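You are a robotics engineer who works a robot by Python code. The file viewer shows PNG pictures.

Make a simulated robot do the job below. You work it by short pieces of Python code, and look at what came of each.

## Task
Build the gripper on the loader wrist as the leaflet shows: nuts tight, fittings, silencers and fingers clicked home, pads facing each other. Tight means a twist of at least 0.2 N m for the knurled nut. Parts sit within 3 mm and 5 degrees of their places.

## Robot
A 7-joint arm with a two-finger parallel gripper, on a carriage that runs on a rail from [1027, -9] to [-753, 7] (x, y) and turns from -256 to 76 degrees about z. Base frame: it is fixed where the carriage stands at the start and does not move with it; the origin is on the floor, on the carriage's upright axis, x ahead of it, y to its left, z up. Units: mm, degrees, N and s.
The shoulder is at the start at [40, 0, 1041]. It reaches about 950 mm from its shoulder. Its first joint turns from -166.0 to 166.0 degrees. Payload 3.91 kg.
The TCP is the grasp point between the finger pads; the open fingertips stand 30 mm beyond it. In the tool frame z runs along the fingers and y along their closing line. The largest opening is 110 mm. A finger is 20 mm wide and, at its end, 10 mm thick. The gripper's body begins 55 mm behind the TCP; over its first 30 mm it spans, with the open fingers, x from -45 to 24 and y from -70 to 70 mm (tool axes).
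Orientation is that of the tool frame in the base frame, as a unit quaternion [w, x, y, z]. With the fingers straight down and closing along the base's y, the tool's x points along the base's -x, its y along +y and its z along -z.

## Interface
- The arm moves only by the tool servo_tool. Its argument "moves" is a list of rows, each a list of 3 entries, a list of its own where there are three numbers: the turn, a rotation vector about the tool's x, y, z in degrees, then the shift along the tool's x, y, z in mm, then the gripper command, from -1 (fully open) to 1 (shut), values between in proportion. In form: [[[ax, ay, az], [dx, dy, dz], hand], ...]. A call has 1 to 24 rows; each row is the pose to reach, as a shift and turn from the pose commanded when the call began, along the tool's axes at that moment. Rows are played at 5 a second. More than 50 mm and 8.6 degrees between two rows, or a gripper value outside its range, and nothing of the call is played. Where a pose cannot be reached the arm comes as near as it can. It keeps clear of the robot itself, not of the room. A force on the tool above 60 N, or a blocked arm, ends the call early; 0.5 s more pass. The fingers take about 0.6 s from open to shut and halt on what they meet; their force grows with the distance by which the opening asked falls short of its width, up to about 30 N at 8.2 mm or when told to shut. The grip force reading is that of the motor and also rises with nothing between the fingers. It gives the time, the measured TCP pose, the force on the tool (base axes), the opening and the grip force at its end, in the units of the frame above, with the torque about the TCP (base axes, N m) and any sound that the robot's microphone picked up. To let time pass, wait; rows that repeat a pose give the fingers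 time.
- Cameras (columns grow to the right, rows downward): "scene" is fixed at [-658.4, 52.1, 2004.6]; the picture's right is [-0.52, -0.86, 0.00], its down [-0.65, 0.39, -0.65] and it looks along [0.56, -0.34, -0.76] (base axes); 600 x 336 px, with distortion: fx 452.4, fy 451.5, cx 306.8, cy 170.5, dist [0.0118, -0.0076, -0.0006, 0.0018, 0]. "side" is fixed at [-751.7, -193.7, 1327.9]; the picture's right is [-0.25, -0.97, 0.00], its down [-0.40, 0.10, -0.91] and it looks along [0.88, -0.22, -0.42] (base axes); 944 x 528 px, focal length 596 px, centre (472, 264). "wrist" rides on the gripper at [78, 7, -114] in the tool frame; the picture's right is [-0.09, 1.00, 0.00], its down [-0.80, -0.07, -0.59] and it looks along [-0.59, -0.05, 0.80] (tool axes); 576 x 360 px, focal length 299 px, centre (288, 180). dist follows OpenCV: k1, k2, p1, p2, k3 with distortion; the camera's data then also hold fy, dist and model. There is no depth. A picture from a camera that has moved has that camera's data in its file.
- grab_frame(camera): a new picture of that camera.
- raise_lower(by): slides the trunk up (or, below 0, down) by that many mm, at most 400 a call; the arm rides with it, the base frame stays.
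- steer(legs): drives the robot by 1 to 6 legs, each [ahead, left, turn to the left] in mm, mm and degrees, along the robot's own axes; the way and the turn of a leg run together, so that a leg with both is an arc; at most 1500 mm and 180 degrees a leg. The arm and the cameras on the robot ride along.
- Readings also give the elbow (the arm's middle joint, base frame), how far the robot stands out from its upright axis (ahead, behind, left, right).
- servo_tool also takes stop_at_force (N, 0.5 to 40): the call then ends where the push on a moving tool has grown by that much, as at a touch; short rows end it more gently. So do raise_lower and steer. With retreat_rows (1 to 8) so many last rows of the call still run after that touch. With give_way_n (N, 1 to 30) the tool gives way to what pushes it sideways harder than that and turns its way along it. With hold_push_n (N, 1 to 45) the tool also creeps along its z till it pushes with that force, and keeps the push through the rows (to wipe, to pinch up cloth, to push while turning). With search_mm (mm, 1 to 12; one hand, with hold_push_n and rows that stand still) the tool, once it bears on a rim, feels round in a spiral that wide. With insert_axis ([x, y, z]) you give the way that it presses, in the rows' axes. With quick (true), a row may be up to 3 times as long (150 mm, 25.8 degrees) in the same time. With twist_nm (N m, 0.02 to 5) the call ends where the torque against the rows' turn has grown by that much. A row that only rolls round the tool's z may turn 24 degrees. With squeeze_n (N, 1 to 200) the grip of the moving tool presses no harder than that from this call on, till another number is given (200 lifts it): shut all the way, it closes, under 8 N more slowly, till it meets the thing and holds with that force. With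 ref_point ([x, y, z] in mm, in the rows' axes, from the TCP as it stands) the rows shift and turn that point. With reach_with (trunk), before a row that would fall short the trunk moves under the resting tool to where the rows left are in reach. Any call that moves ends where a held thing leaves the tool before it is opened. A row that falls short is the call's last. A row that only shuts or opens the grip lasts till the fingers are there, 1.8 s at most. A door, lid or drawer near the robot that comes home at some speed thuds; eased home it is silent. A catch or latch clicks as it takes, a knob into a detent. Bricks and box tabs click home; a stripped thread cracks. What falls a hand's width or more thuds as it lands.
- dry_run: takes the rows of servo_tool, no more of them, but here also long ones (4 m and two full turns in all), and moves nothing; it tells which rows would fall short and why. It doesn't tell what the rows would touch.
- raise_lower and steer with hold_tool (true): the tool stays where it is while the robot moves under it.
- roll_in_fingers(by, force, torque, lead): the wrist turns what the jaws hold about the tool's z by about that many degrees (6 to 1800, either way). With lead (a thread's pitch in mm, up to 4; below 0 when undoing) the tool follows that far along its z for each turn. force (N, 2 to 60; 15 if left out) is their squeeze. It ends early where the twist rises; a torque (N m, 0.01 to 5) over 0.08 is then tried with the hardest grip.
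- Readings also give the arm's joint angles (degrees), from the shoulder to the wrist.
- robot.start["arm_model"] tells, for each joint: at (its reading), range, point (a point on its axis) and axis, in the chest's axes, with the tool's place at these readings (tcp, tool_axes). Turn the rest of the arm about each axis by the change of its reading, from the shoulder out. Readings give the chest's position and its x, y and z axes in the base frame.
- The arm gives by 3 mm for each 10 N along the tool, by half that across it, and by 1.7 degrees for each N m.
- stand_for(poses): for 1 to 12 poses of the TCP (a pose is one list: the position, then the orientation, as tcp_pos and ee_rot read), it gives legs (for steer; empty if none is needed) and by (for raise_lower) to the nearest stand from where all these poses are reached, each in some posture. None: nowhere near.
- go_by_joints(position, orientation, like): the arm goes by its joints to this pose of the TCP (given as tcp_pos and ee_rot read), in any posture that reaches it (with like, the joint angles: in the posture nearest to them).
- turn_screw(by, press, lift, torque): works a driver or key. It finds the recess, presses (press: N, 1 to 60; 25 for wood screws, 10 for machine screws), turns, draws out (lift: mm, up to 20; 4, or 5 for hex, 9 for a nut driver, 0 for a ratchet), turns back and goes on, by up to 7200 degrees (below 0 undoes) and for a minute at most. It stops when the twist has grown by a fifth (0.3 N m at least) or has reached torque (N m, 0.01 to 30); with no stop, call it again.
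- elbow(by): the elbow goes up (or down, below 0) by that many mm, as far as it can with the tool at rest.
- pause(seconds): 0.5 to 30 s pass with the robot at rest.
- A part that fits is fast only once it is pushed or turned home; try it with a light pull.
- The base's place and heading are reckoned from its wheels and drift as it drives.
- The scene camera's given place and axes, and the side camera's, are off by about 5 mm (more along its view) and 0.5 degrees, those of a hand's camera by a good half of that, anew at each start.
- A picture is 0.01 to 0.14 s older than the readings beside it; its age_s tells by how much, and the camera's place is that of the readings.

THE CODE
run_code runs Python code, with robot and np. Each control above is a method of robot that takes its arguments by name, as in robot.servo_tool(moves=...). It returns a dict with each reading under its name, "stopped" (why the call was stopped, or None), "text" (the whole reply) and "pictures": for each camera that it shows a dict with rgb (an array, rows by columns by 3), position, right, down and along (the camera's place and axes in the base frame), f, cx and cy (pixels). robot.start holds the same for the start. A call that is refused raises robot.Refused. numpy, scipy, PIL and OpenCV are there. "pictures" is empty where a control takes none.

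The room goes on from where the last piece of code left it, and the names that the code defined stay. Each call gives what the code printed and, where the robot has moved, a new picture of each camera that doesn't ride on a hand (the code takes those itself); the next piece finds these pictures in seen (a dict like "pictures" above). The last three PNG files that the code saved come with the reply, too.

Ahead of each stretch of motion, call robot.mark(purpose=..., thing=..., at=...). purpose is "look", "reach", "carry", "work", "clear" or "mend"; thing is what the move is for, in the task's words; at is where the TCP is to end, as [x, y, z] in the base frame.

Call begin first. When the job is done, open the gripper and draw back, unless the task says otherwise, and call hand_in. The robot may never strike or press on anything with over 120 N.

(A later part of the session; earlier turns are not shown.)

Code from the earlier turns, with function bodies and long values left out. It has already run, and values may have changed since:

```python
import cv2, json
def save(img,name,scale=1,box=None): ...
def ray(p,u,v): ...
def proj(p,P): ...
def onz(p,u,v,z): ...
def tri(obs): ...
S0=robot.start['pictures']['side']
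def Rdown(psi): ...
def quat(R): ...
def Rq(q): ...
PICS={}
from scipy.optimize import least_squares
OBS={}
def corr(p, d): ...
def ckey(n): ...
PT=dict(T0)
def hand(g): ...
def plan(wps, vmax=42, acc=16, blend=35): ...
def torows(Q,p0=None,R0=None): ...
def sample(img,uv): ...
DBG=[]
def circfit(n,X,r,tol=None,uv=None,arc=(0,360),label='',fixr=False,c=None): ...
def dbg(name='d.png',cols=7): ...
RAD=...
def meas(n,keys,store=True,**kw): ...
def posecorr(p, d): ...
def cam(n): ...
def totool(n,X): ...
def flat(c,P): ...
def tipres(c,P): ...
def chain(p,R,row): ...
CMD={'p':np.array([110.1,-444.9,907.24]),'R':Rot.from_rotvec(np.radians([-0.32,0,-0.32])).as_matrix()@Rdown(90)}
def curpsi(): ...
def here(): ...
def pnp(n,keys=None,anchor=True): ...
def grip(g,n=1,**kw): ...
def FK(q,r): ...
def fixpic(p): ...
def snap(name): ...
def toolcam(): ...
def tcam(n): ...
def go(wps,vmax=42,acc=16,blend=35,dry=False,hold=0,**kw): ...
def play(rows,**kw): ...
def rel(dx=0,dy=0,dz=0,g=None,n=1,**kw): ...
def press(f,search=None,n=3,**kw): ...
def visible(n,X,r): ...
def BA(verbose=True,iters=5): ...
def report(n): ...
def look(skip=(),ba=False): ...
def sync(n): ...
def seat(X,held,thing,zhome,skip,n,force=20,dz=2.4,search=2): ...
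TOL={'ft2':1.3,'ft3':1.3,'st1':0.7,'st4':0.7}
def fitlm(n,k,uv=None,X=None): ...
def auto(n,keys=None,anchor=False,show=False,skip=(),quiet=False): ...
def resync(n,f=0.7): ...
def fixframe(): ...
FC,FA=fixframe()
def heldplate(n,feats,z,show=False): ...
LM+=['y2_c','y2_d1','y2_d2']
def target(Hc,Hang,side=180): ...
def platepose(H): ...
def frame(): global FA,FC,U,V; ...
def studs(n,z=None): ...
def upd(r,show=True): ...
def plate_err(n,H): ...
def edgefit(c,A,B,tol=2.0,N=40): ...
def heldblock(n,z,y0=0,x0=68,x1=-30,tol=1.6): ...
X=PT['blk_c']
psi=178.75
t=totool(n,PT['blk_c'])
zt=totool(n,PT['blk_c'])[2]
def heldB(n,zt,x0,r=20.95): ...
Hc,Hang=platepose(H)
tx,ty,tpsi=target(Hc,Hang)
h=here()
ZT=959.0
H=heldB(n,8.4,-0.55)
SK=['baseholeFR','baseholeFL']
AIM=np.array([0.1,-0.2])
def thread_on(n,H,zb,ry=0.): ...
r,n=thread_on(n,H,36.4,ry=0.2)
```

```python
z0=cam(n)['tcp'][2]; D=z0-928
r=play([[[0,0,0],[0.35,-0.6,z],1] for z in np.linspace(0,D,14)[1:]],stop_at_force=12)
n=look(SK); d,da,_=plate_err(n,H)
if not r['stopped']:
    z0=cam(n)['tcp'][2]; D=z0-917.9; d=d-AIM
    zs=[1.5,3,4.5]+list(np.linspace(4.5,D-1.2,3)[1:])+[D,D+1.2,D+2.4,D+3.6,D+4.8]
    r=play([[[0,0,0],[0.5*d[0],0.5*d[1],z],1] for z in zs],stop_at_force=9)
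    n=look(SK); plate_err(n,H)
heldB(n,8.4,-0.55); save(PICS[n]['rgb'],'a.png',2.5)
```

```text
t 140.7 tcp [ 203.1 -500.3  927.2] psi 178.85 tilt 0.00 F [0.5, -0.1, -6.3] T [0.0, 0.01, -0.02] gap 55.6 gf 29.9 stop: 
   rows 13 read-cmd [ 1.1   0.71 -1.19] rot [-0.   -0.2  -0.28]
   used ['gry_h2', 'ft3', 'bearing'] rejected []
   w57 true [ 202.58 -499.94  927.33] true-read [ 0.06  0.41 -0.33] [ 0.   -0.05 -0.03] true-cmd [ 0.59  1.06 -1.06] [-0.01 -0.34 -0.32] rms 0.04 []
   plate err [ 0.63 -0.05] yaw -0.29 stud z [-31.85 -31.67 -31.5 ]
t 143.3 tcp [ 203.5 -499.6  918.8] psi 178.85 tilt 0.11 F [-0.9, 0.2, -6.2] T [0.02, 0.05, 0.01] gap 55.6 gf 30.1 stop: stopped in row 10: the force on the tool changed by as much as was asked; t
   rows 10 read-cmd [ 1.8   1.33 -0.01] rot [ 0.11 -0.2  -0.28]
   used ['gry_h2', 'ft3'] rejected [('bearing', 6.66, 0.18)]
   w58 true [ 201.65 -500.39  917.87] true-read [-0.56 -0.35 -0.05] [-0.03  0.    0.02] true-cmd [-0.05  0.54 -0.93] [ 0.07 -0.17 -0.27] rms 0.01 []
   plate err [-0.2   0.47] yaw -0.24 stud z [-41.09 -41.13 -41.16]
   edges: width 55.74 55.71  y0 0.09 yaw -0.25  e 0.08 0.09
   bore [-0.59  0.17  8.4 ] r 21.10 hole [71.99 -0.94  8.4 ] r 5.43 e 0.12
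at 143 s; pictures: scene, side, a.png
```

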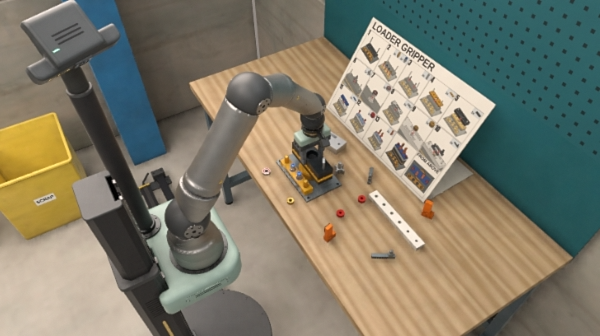

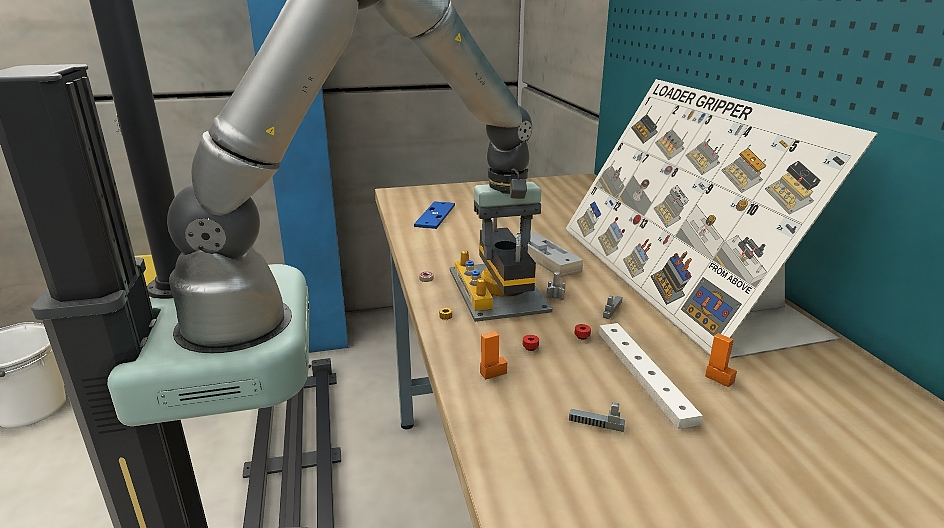

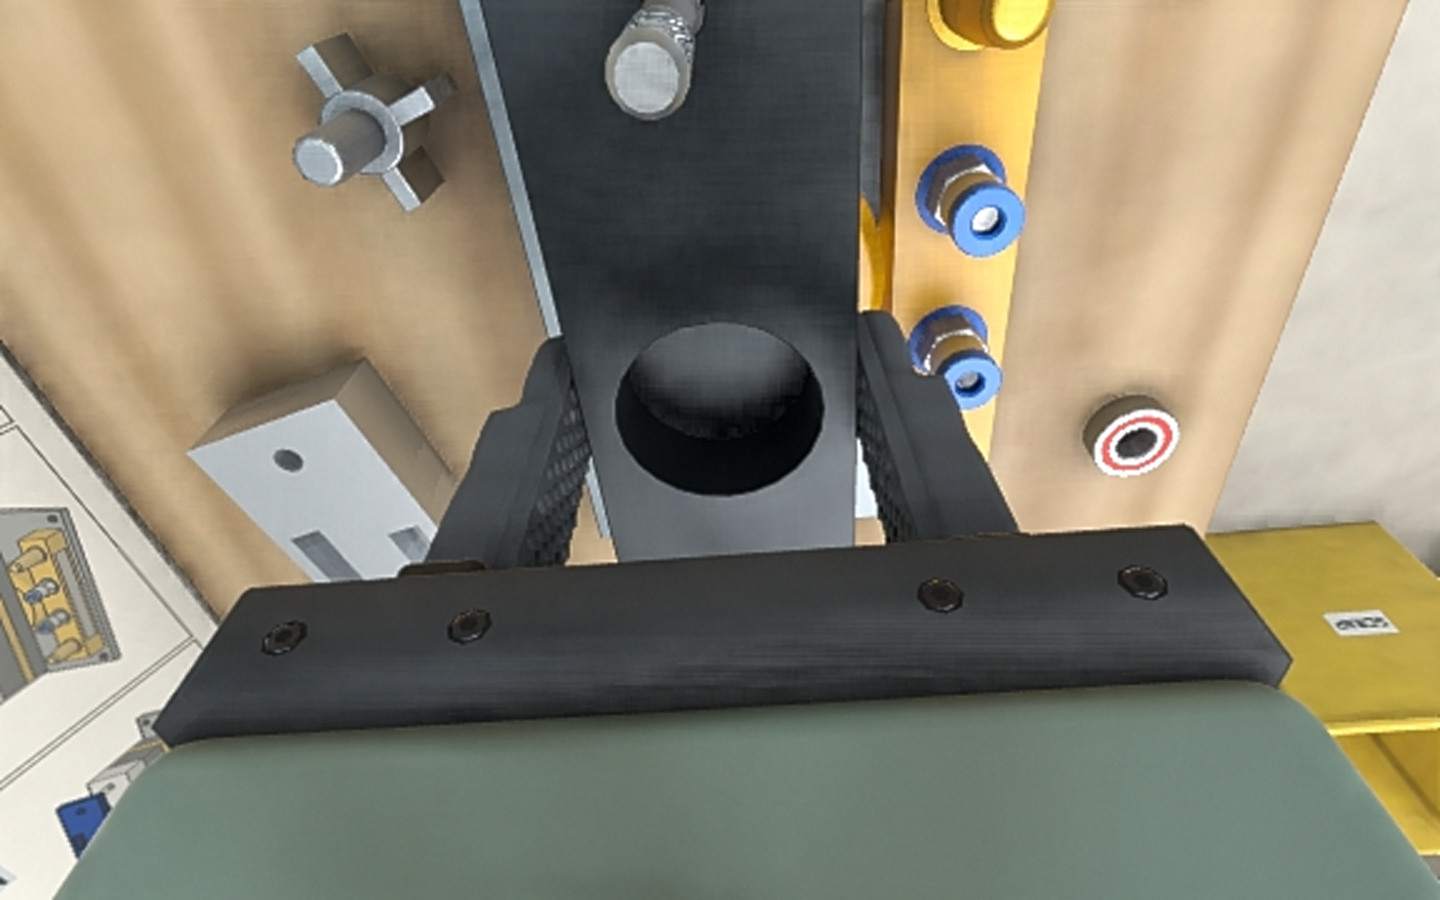

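```python
RAD['rotor']=4.7
for m,uv in [('w58',(318,161)),('w57',None),('w50',(279,174)),('w29',(1046,305)),('w54',(429,87))]:
    if uv is None: continue
    X,r_,uvc,e=circfit(m,[0,0,865.5],4.7,uv=(uv[0]/2.5,uv[1]/2.5),tol=0.9,label='rotor'); OBS[(m,'rotor')]=tuple(uvc); print(m,X,r_,e)
sd=BA(); print(PT['rotor'],sd['rotor'])
for nm,a,b in [('vane1',(302,56),(1087,240)),('vane2',(412,205),(997,203)),('vane3',(431,97),(944,294))]:
    pass
R0_=PT['rotor']
for m in ['w58','w29']:
    for z in (840,842,844,846):
        c=cam(m); d=R0_-c['position']; a=np.degrees(np.arctan2(d[1],d[0]))+180
        X,r_,uvc,e=circfit(m,[R0_[0],R0_[1],z],10,tol=2,arc=(a-80,a+80)); print(m,z,(X-R0_).round(2),round(r_,2),round(e,2))
dbg()
def ortho(n,C,half,res=8,ang=0):
    c=cam(n) if isinstance(n,str) else n; hx,hy=(half,half) if np.isscalar(half) else half
    xs=np.arange(-hx,hx,1/res)+0.5/res; ys=np.arange(-hy,hy,1/res)+0.5/res; gx,gy=np.meshgrid(xs,-ys); ca,sa=np.cos(np.radians(ang)),np.sin(np.radians(ang))
    P=np.stack([C[0]+ca*gx-sa*gy,C[1]+sa*gx+ca*gy,np.full(gx.shape,C[2])],-1)
    im=np.clip(sample(c['rgb'],proj(c,P.reshape(-1,3)).reshape(*gx.shape,2)),0,255).astype(np.uint8).copy()
    for v in np.arange(-(hx//10)*10,hx,10):
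        for w_ in np.arange(-(hy//10)*10,hy,10): cv2.drawMarker(im,(int((v+hx)*res),int((hy-w_)*res)),(255,0,0) if (v==0 and w_==0) else (0,255,0),cv2.MARKER_CROSS,7,1)
    return im
save(np.hstack([ortho(m,[R0_[0],R0_[1],843],30) for m in ['w58','w29','ov0']]),'a.png')
save(np.hstack([cv2.resize(S0['rgb'][118:215,598:700],None,fx=7,fy=7,interpolation=cv2.INTER_CUBIC)[:672],cv2.resize(PICS['w54']['rgb'][264:360,0:90],None,fx=7,fy=7,interpolation=cv2.INTER_CUBIC)]),'b.png')
c=tcam('w58')
for z in (28,30,32,34): print('bore floor',z,circfit('w58',[-0.58,0.18,z],21.1,tol=2.5,arc=(140,220),fixr=True,c=c)[0])
DBG.clear()
```

```text
w58 [ 154.53 -583.36  865.5 ] 4.833863674465227 0.12621723117144557
w50 [ 154.59 -583.15  865.5 ] 4.802949081495193 0.09169135438430542
w29 [ 154.16 -583.4   865.5 ] 4.899386116212386 0.1115255654980869
w54 [ 154.53 -583.14  865.5 ] 4.749984008446065 0.09676568459226287
W [ 0.17  0.11  0.27 -0.4  -1.84 -7.16] sd [0.03 0.03 0.03 0.13 0.19 0.28]
   outliers [('ov0', 'sil1', [-0.0, 0.6])]
[ 154.46 -583.08  865.92] [0.14 0.18 0.4 ]
w58 840 [  0.29  -0.57 -25.92] 9.78 0.07
w58 842 [ -0.09   0.37 -23.92] 9.68 0.07
w58 844 [ -0.46   1.31 -21.92] 9.58 0.06
w58 846 [ -0.83   2.25 -19.92] 9.48 0.06
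w29 840 [ -0.65  -0.23 -25.92] 9.65 0.11
w29 842 [  0.24   0.51 -23.92] 9.57 0.11
w29 844 [  1.13   1.26 -21.92] 9.48 0.11
w29 846 [  2.05   2.01 -19.92] 9.37 0.11
bore floor 28 [ 1.17 -0.26 28.  ]
bore floor 30 [-0.3  -0.29 30.  ]
bore floor 32 [-1.73 -0.21 32.  ]
bore floor 34 [-3.13 -0.28 34.  ]
at 143 s; pictures: d.png, a.png, b.png
```

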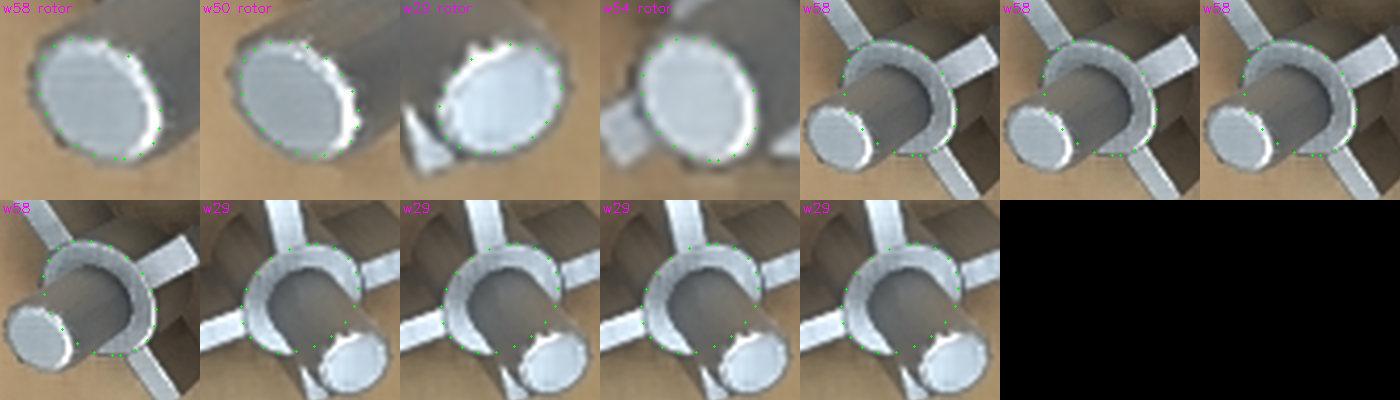

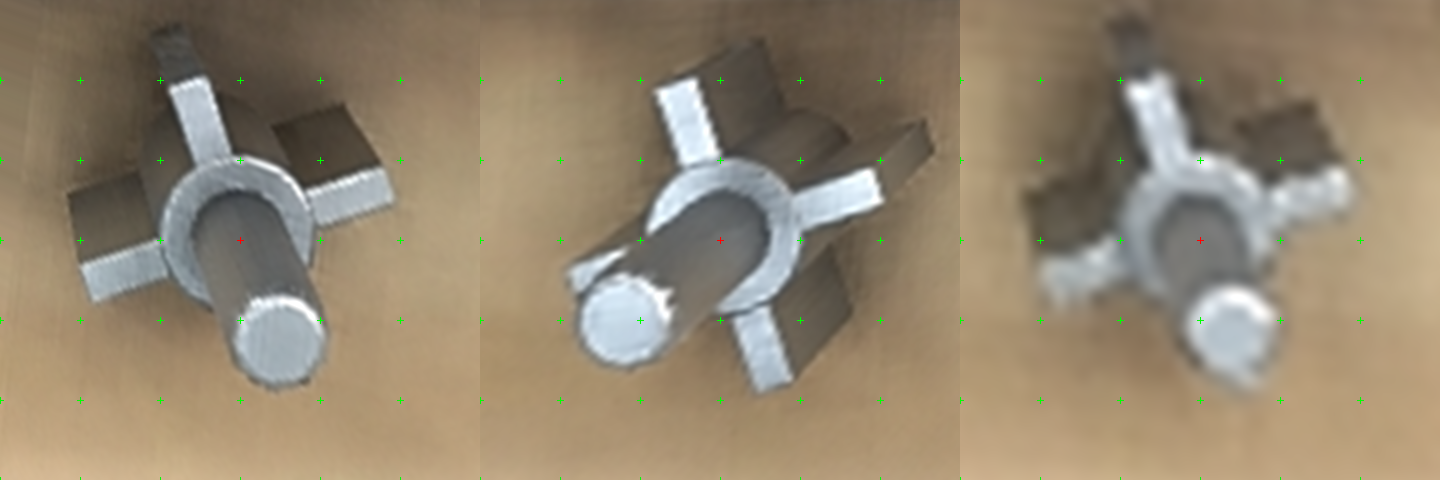

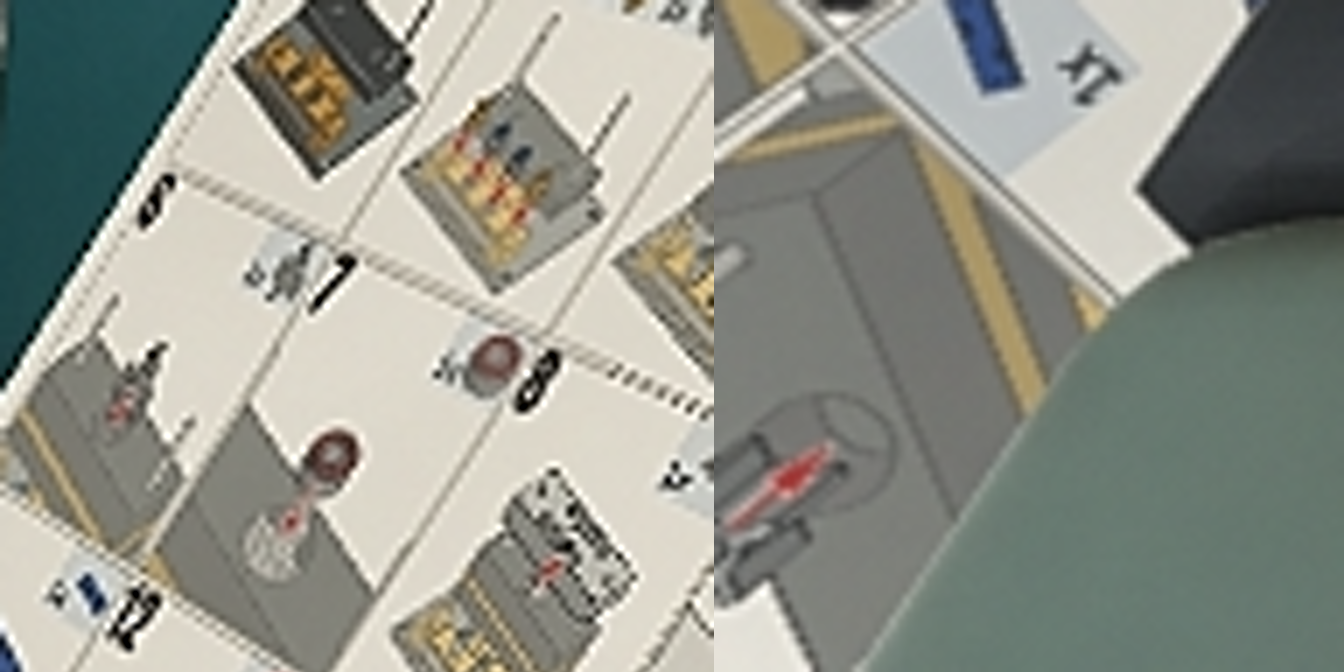

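```python
sync(n); CMD['p']+=np.array([0.3,0,0.3]); h=here()
robot.mark(purpose='clear',thing='black housing',at=[float(h[0]),float(h[1]),955])
grip(68)
X=PT['rotor']; psi=198.3
robot.mark(purpose='reach',thing='rotor',at=[float(X[0]),float(X[1]),879])
go([(h[0],h[1],962,179.4,68),(X[0],X[1],955,psi,26),(X[0],X[1],X[2]+42,psi,26)],blend=16)
RAD['rotor']=4.8; TOL['rotor']=1.2
n=look(ba=True); save(PICS[n]['rgb'],'a.png',2.5)
X,r_,uvc,e=fitlm(n,'rotor'); print(X,r_,e,totool(n,X)); dbg()
```

```text
t 143.9 tcp [ 203.6 -499.7  919. ] psi 178.85 tilt 0.00 F [0.4, 1.6, 0.1] T [0.04, 0.01, 0.0] gap 68.0 gf 0.0 stop: 
   | mean force: [0.19, 0.49, -1.64]
t 145.9 tcp [ 155.2 -583.3  907.2] psi -161.58 tilt 0.16 F [0.4, -0.7, 0.7] T [0.01, 0.01, -0.02] gap 26.1 gf 0.1 stop: 
   rows 8 read-cmd [ 0.74 -0.22 -0.72] rot [-0.13  0.09  0.12]
   used ['baseholeNL', 'baseholeNR', 'gry_h2'] rejected []
   w59 true [ 154.96 -583.79  907.62] true-read [-0.38 -0.04  0.16] [ 0.   -0.02  0.05] true-cmd [ 0.5  -0.71 -0.3 ] [-0.17  0.08  0.1 ] rms 0.09 []
w59 true [ 155.   -583.79  907.62] true-read [-0.34 -0.04  0.17] true-cmd [ 0.54 -0.71 -0.29] tilt [-0.18  0.1   0.08]
[ 154.64 -582.78  865.91] 4.735146364407628 0.11230069601430648 [-0.09  1.17 41.71]
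at 146 s; pictures: scene, side, a.png, d.png
```

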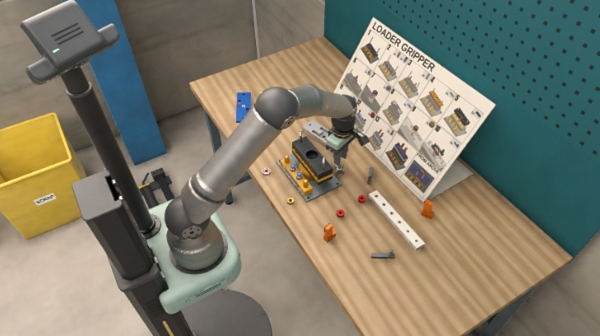

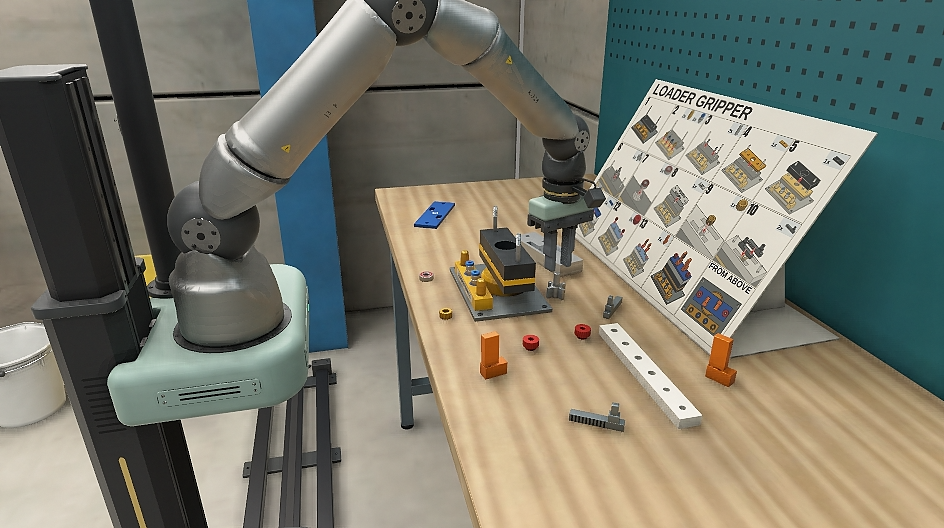

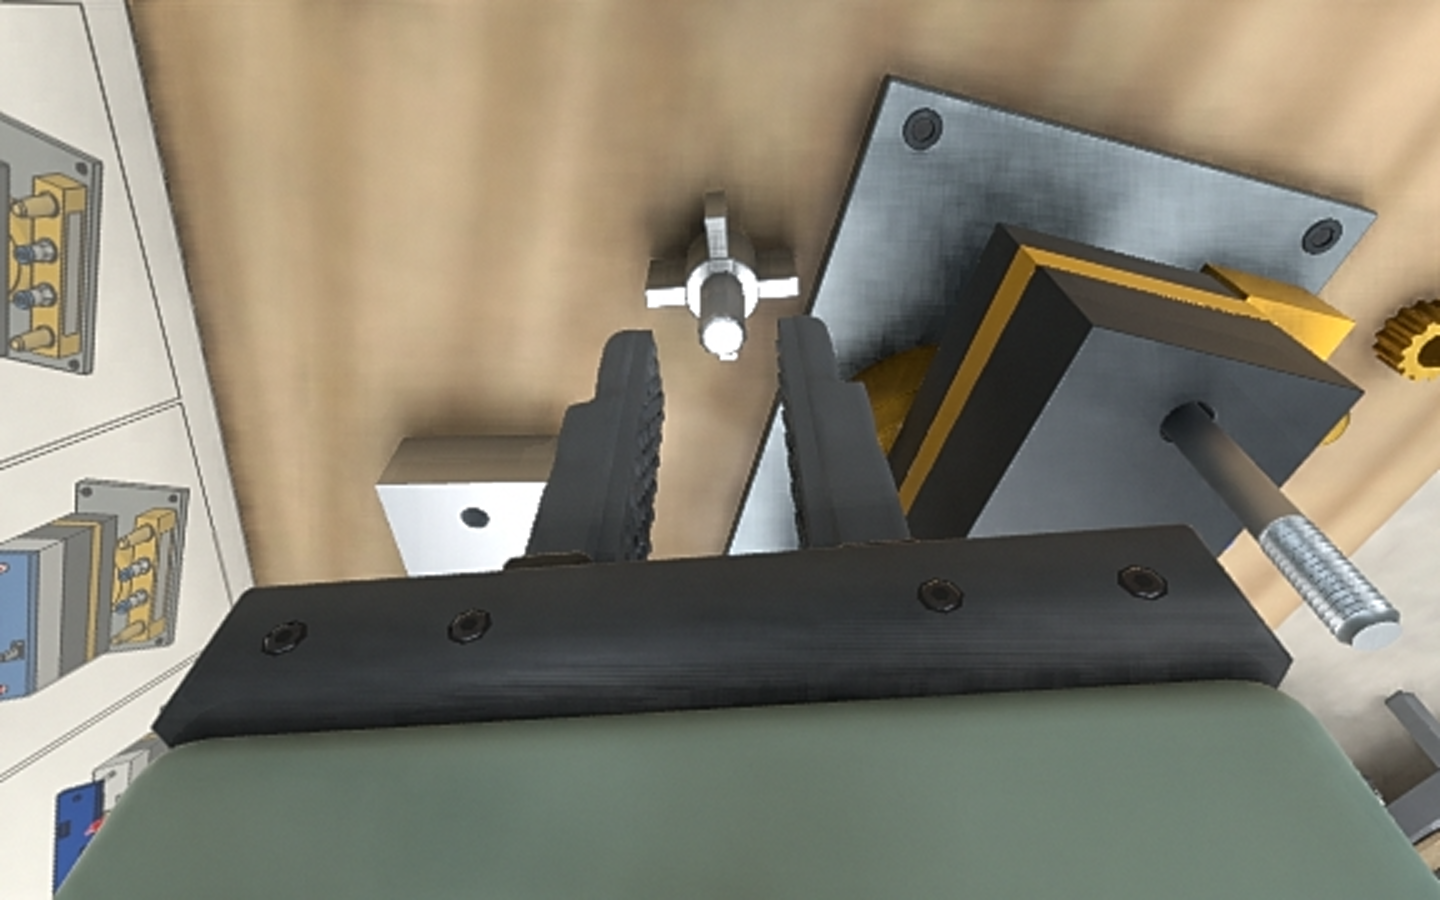

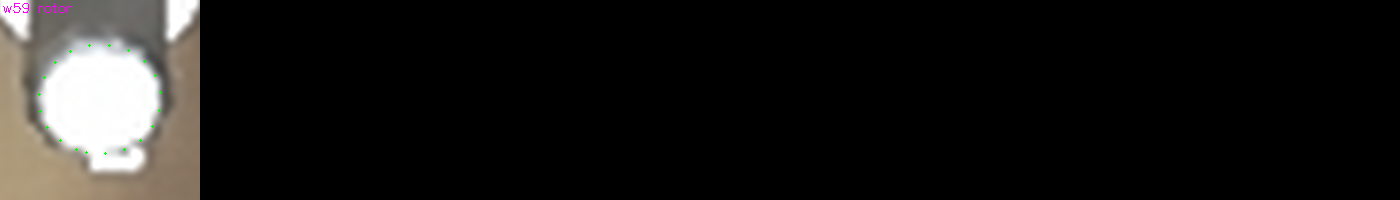

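```python
X=(PT['rotor']+X)/2; resync(n,0.6)
go([(X[0],X[1],X[2]+33,psi,26),(X[0],X[1],X[2]+13,psi,26)],vmax=14,blend=3)
n=look(); t=totool(n,X); print(t); assert abs(t[1])<1.6
r=play([[[0,0,0],[0,0,0],hand(16)],[[0,0,0],[0,0,0],1],[[0,0,0],[0,0,0],1],[[0,0,0],[0,0,0],1]])
n=look(); t=totool(n,X); a=circfit(n,[t[0],0,t[2]],4.8,tol=1.0,c=tcam(n)); b=circfit(n,[t[0],0,t[2]+25],9.7,tol=1.2,arc=(-70,70),c=tcam(n)); print(t,a,b); DBG.clear()
zb=t[2]+46; held=(a[0][:2]+b[0][:2])/2
# bore centre where the housing was let go
c=cam('w58'); BORE=c['tcp']+c['Rt']@np.array([-0.58,0.17,8.4]); print(BORE)
h=here(); tp=180+FA; Pt=BORE-Rdown(tp)@np.r_[held,0]
robot.mark(purpose='carry',thing='rotor',at=[float(Pt[0]),float(Pt[1]),float(887.5+zb)])
go([(h[0],h[1],925,psi,0),(h[0]+2,h[1]+2,985,psi-5,0),(Pt[0],Pt[1],985,tp,0),(Pt[0],Pt[1],909.5+zb+4.5,tp,0,6)],vmax=32,acc=14,blend=16)
n=look(SK,ba=True); save(PICS[n]['rgb'],'a.png',2.5)
tb=totool(n,BORE); print('bore',tb,circfit(n,tb,21.05,tol=1.5,c=tcam(n),fixr=True)); dbg()
```

```text
t 146.9 tcp [ 154.9 -581.7  878.5] psi -161.70 tilt 0.16 F [-0.3, 0.2, 0.6] T [0.02, 0.02, 0.0] gap 26.1 gf 0.1 stop: 
   rows 3 read-cmd [ 0.35  1.22 -0.41] rot [-0.13  0.09  0.  ]
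   used ['baseholeNL', 'baseholeNR'] rejected []
   w60 true [ 154.35 -581.95  878.53] true-read [0.1  0.04 0.26] [ 0.02  0.   -0.01] true-cmd [-0.21  0.97 -0.38] [-0.07  0.1   0.02] rms 0.01 []
[ 0.08 -0.98 12.62]
t 148.0 tcp [ 154.9 -581.7  878.4] psi -161.70 tilt 0.16 F [0.8, 0.2, -0.3] T [0.04, -0.02, 0.0] gap 10.7 gf 30.2 stop: 
   | mean force: [-0.23, -0.04, -0.03]
   rows 4 read-cmd [ 0.35  1.22 -0.51] rot [-0.13  0.09  0.  ]
   used ['baseholeNL', 'baseholeNR'] rejected []
   w61 true [ 154.33 -581.93  878.38] true-read [0.08 0.01 0.21] [ 0.02  0.   -0.02] true-cmd [-0.23  1.   -0.53] [-0.07  0.1  -0.  ] rms 0.01 []
[ 0.07 -1.01 12.47] (array([-0.29,  0.2 , 12.47]), np.float64(4.414474194757775), array([287.81, 161.82]), np.float64(0.08882669919817188)) (array([ 0.5 , -0.02, 37.47]), np.float64(8.834930251865046), array([287.17, 137.51]), np.float64(0.16692637867926496))
[ 202.29 -500.19  909.42]
t 150.3 tcp [ 202.1 -499.2  973. ] psi 179.89 tilt 0.34 F [0.0, 0.4, -1.3] T [-0.02, 0.04, -0.01] gap 10.7 gf 29.9 stop: 
   rows 10 read-cmd [-0.29  1.08  0.53] rot [ 0.34 -0.    0.44]
   used ['gry_h2', 'ft2', 'ft3'] rejected [('bearing', 6.55, 0.2)]
   w62 true [ 201.64 -499.23  973.2 ] true-read [-0.35  0.74 -0.1 ] [ 0.03  0.03 -0.05] true-cmd [-0.75  1.05  0.73] [0.35 0.   0.31] rms 0.03 []
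w62 true [ 201.64 -499.3   973.23] true-read [-0.36  0.67 -0.07] true-cmd [-0.75  0.98  0.76] tilt [ 0.36 -0.    0.32]
bore [-0.66 -1.29 63.8 ] (array([-0.77, -1.52, 63.8 ]), 21.05, array([285.  , 120.31]), np.float64(0.32053416539823587))
at 150 s; pictures: scene, side, a.png, d.png
```

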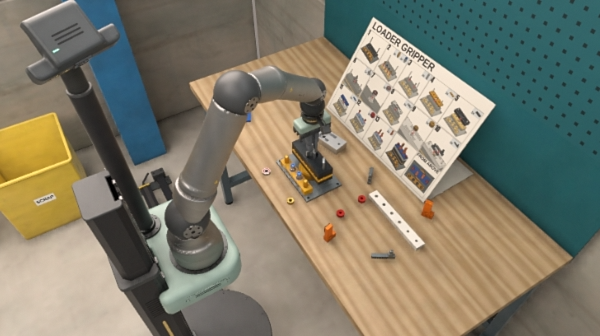

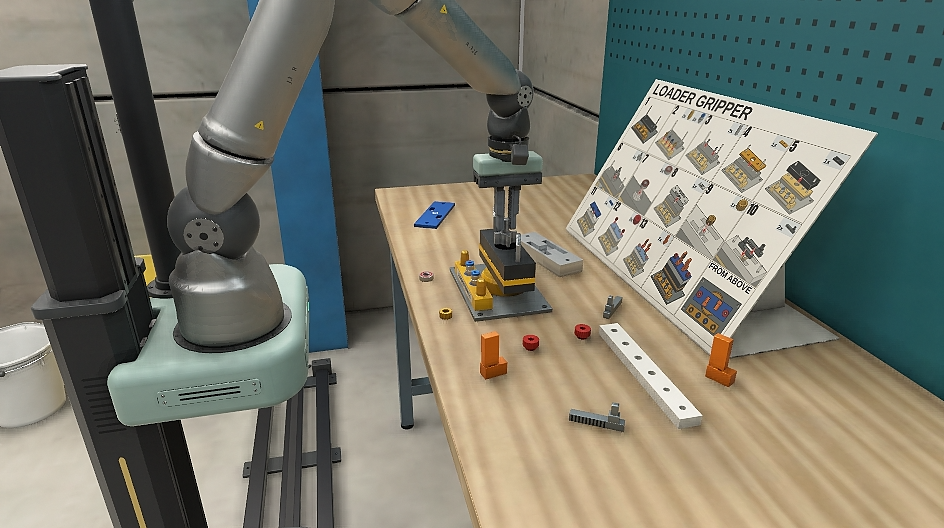

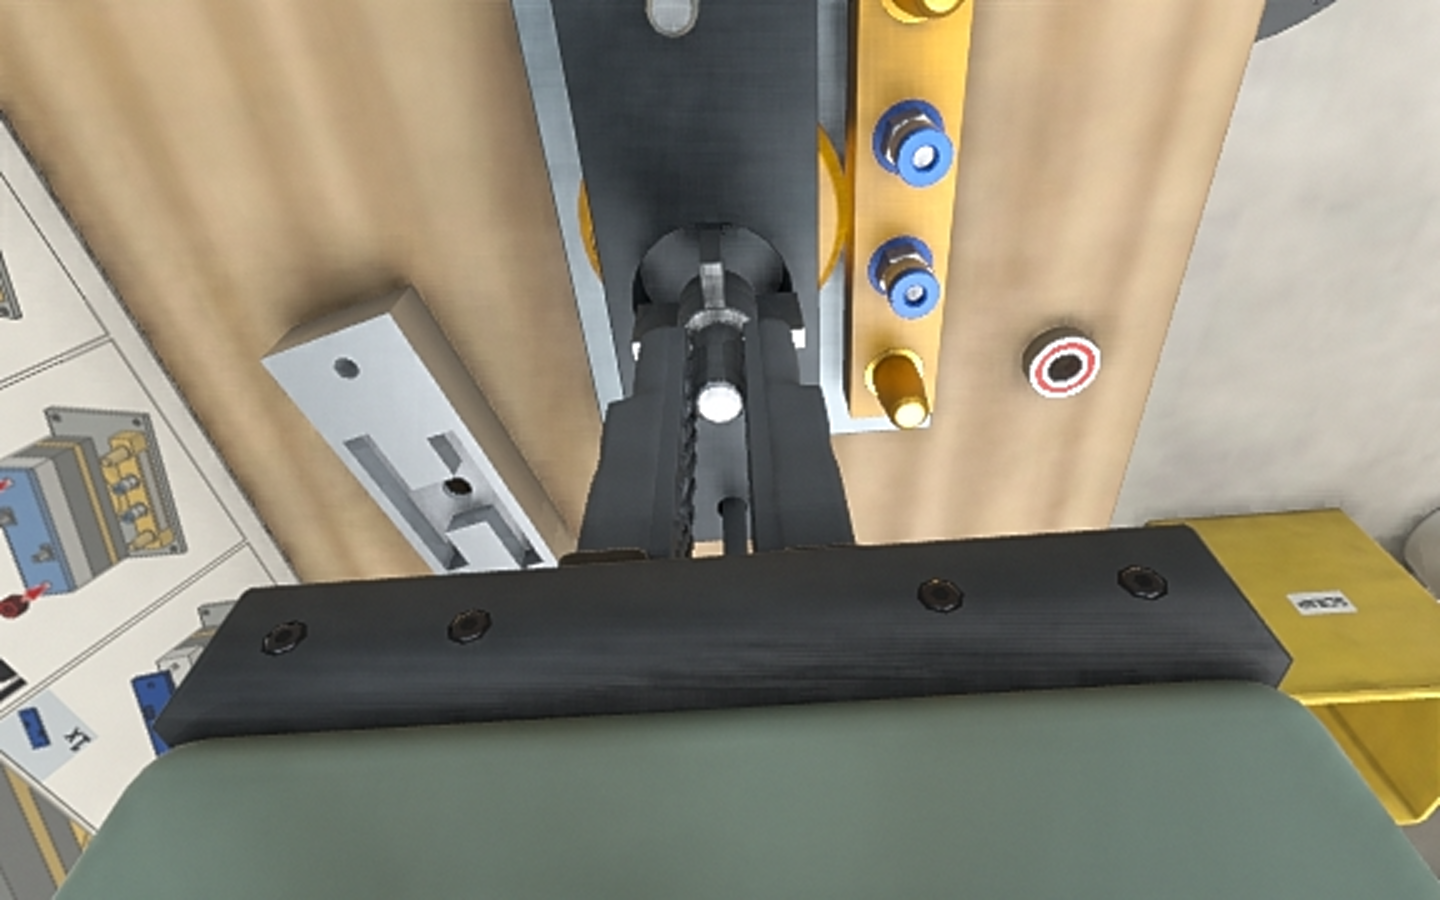

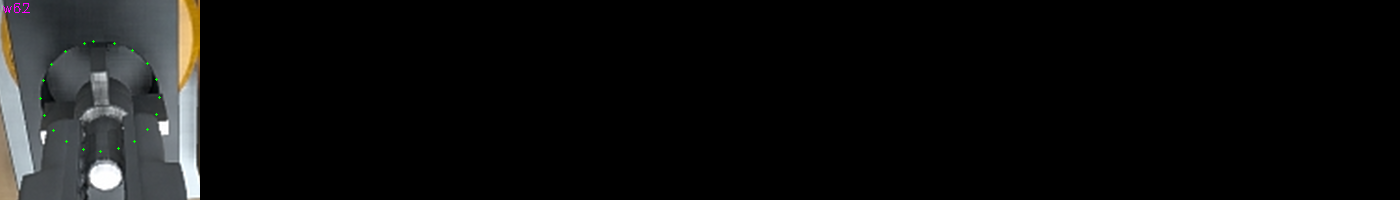

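```python
def drop_in(n,X,held,zb,depth,force=4,skip=(),thing=None,near=1.4):
    # X: centre of the mouth; zb: part's lower end in tool z; depth: how far it should go in
    t=totool(n,X); d=t[:2]-held; g=t[2]-zb
    play([[[0,0,0],[0.78*d[0],0.78*d[1],z],1] for z in (0.55*(g-near),g-near)])
    n=look(skip); t=totool(n,X); d=t[:2]-held; g=t[2]-zb; print('   residual',d,'gap',g)
    k=0.55 if np.hypot(*d)>0.3 else 0; D=g+depth
    zz=[0.3]+list(np.arange(1.4,g+2.3,1.1))
    if D-2-zz[-1]>1: zz+=list(np.linspace(zz[-1],D-2,int(np.ceil((D-2-zz[-1])/4.5))+1)[1:])
    zz+=[z for z in (D-0.8,D+0.4,D+1.6,D+2.8,D+4) if z>zz[-1]+0.3]
    r=play([[[0,0,0],[k*d[0],k*d[1],z],1] for z in zz],stop_at_force=force)
    n=look(skip); t=totool(n,X); print('   off',t[:2]-held,'depth',zb-t[2]); return r,n,zb-t[2]
held=np.array([0.0,0.1])
r,n,dep=drop_in(n,BORE,held,58.5,22,skip=SK); save(PICS[n]['rgb'],'a.png',2.5)
```

```text
t 151.0 tcp [ 202.2 -500.9  968.5] psi 179.89 tilt 0.23 F [0.3, -0.4, -1.7] T [-0.01, -0.02, -0.02] gap 10.7 gf 29.8 stop: 
   rows 2 read-cmd [-0.69  0.47 -0.07] rot [ 0.23 -0.    0.44]
   used ['gry_h2', 'ft2', 'ft3', 'bearing'] rejected []
   w63 true [ 201.82 -501.04  969.03] true-read [-0.23 -0.06 -0.08] [ 0.09 -0.03 -0.07] true-cmd [-1.07  0.32  0.46] [ 0.26 -0.07  0.32] rms 0.04 []
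   residual [-0.4   0.48] gap 1.1124815262511447
t 153.9 tcp [ 201.8 -500.   946.2] psi 179.89 tilt 0.23 F [0.5, -0.2, 0.3] T [0.0, 0.02, -0.01] gap 10.7 gf 30.0 stop: stopped in row 12: the force on the tool changed by as much as was asked; t
   rows 13 read-cmd [-1.31  1.11  0.  ] rot [ 0.23 -0.    0.44]
   used ['gry_h2', 'ft2', 'ft3', 'bearing'] rejected []
   w64 true [ 202.45 -500.49  946.5 ] true-read [-0.05 -0.95 -0.47] [-0.03 -0.02  0.  ] true-cmd [-0.66  0.62  0.3 ] [ 0.23 -0.01  0.34] rms 0.02 []
   off [0.17 0.05] depth 21.412948721059983
at 154 s; pictures: scene, side, a.png
```

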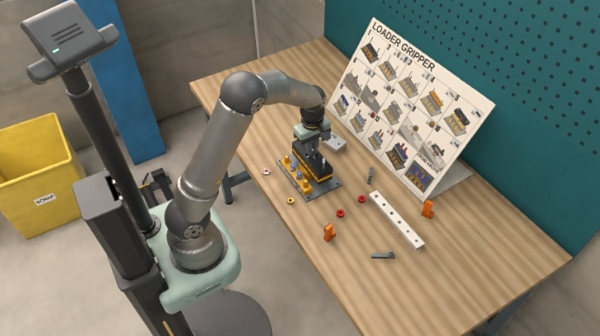

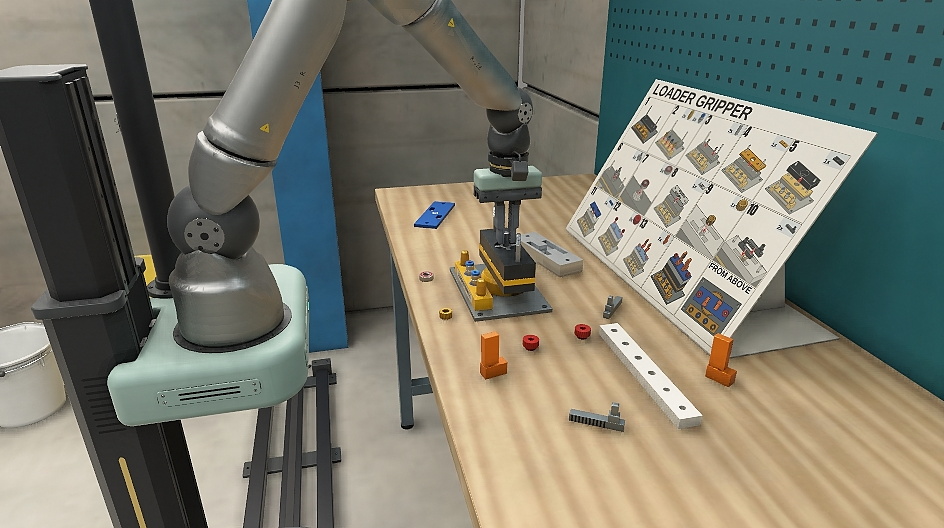

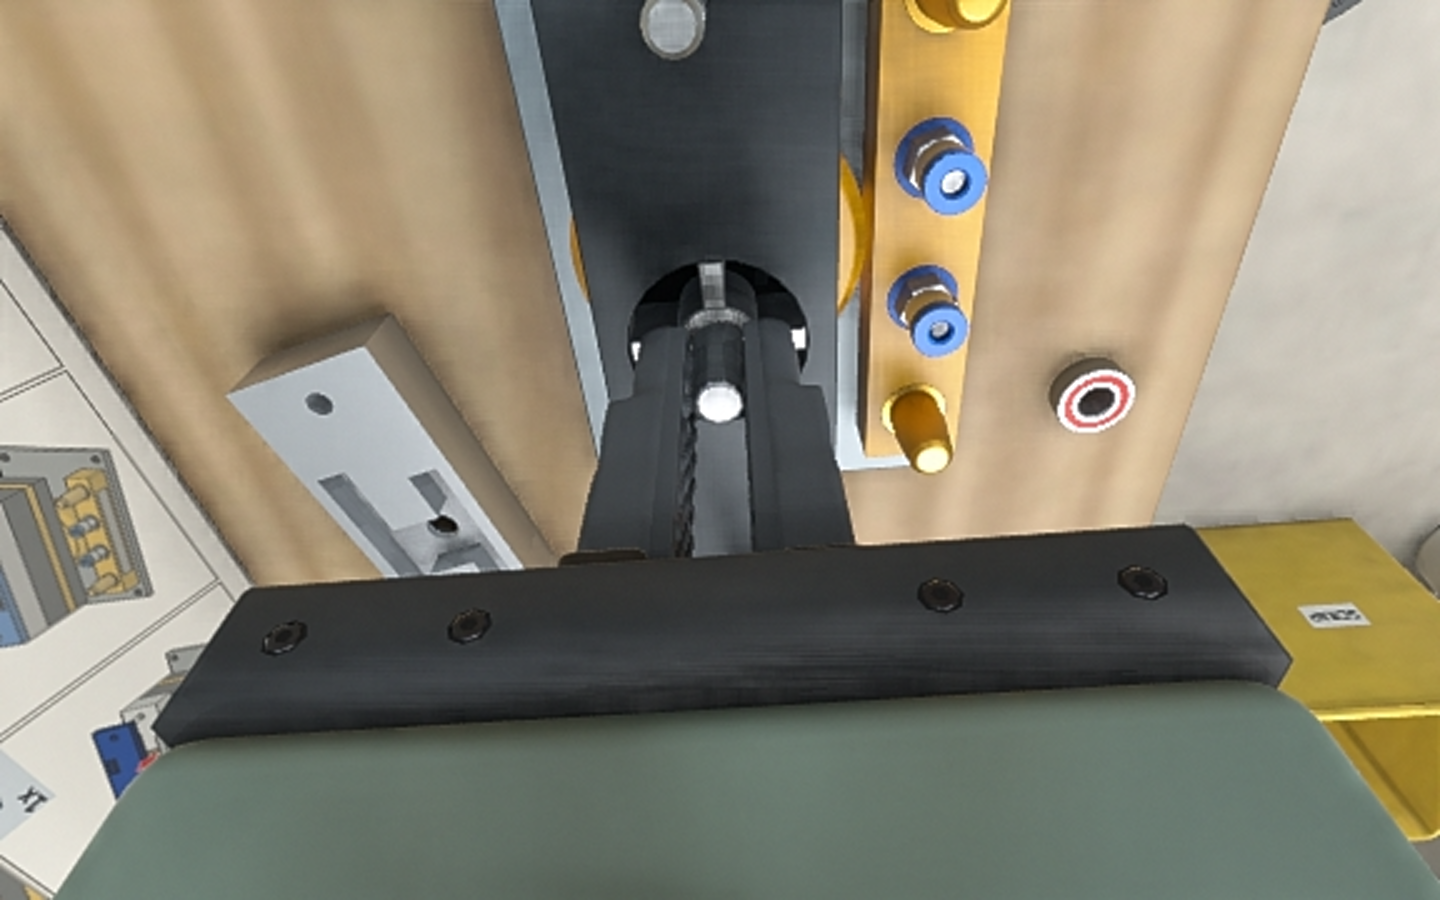

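```python
c=cam(n); SHAFT=c['tcp']+c['Rt']@np.array([0,0.1,12.5]); print(SHAFT)
resync(n,0.7); h=here()
robot.mark(purpose='clear',thing='rotor',at=[float(h[0]),float(h[1]),985])
grip(26)
X=PT['bearing']; print(X)
robot.mark(purpose='reach',thing='bearing',at=[float(X[0]),float(X[1]),851])
go([(h[0],h[1],988,179.5,26),(X[0],X[1],960,180,42),(X[0],X[1],X[2]+42,180,42)],blend=16)
n=look(SK,ba=True); save(PICS[n]['rgb'],'a.png',2.5); save(PICS[n]['rgb'],'b.png',10,(225,85,365,195))
print(PT['bearing'],totool(n,PT['bearing']))
for r_,arc in ((6.6,(0,360)),(8.7,(0,360)),(11.3,(0,360)),(14,(-100,100))): print(circfit(n,PT['bearing'],r_,tol=1.2,arc=arc))
dbg()
```

```text
[ 202.46 -500.34  934.  ]
t 154.4 tcp [ 201.7 -499.9  946.2] psi 179.89 tilt 0.23 F [0.0, 0.5, -0.2] T [-0.02, 0.02, -0.03] gap 25.4 gf 0.1 stop: 
   | mean force: [-0.24, 0.19, 0.02]
[ 282.61 -365.51  829.97]
t 157.0 tcp [ 283.8 -366.1  871.8] psi 179.66 tilt 0.41 F [-0.3, 0.1, -0.1] T [0.01, -0.02, 0.01] gap 42.0 gf 0.1 stop: 
   rows 10 read-cmd [ 1.19 -0.59 -0.17] rot [-0.34 -0.23 -0.34]
   used ['ft2', 'bearing'] rejected []
   w65 true [ 283.55 -365.8   871.45] true-read [-0.32  0.32 -0.25] [-0.01  0.05  0.06] true-cmd [ 0.94 -0.29 -0.52] [-0.29 -0.22 -0.28] rms 0.03 []
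w65 true [ 283.62 -365.87  871.39] true-read [-0.25  0.24 -0.32] true-cmd [ 1.01 -0.37 -0.58] tilt [-0.29 -0.23 -0.3 ]
[ 282.53 -365.57  830.16] [ 1.26  0.51 41.22]
(array([ 282.58, -365.58,  830.16]), np.float64(6.818083785672827), array([287.9 , 133.36]), np.float64(0.07723866511625754))
(array([ 282.56, -365.57,  830.16]), np.float64(8.928057636602327), array([287.92, 133.34]), np.float64(0.07722408117562995))
(array([ 282.47, -365.57,  830.16]), np.float64(11.585417294652222), array([287.9, 133.2]), np.float64(0.049622498242409385))
(array([ 282.59, -365.54,  830.16]), np.float64(13.702176490708963), array([287.97, 133.37]), np.float64(0.08126959990674631))
at 157 s; pictures: scene, side, a.png, b.png, d.png
```

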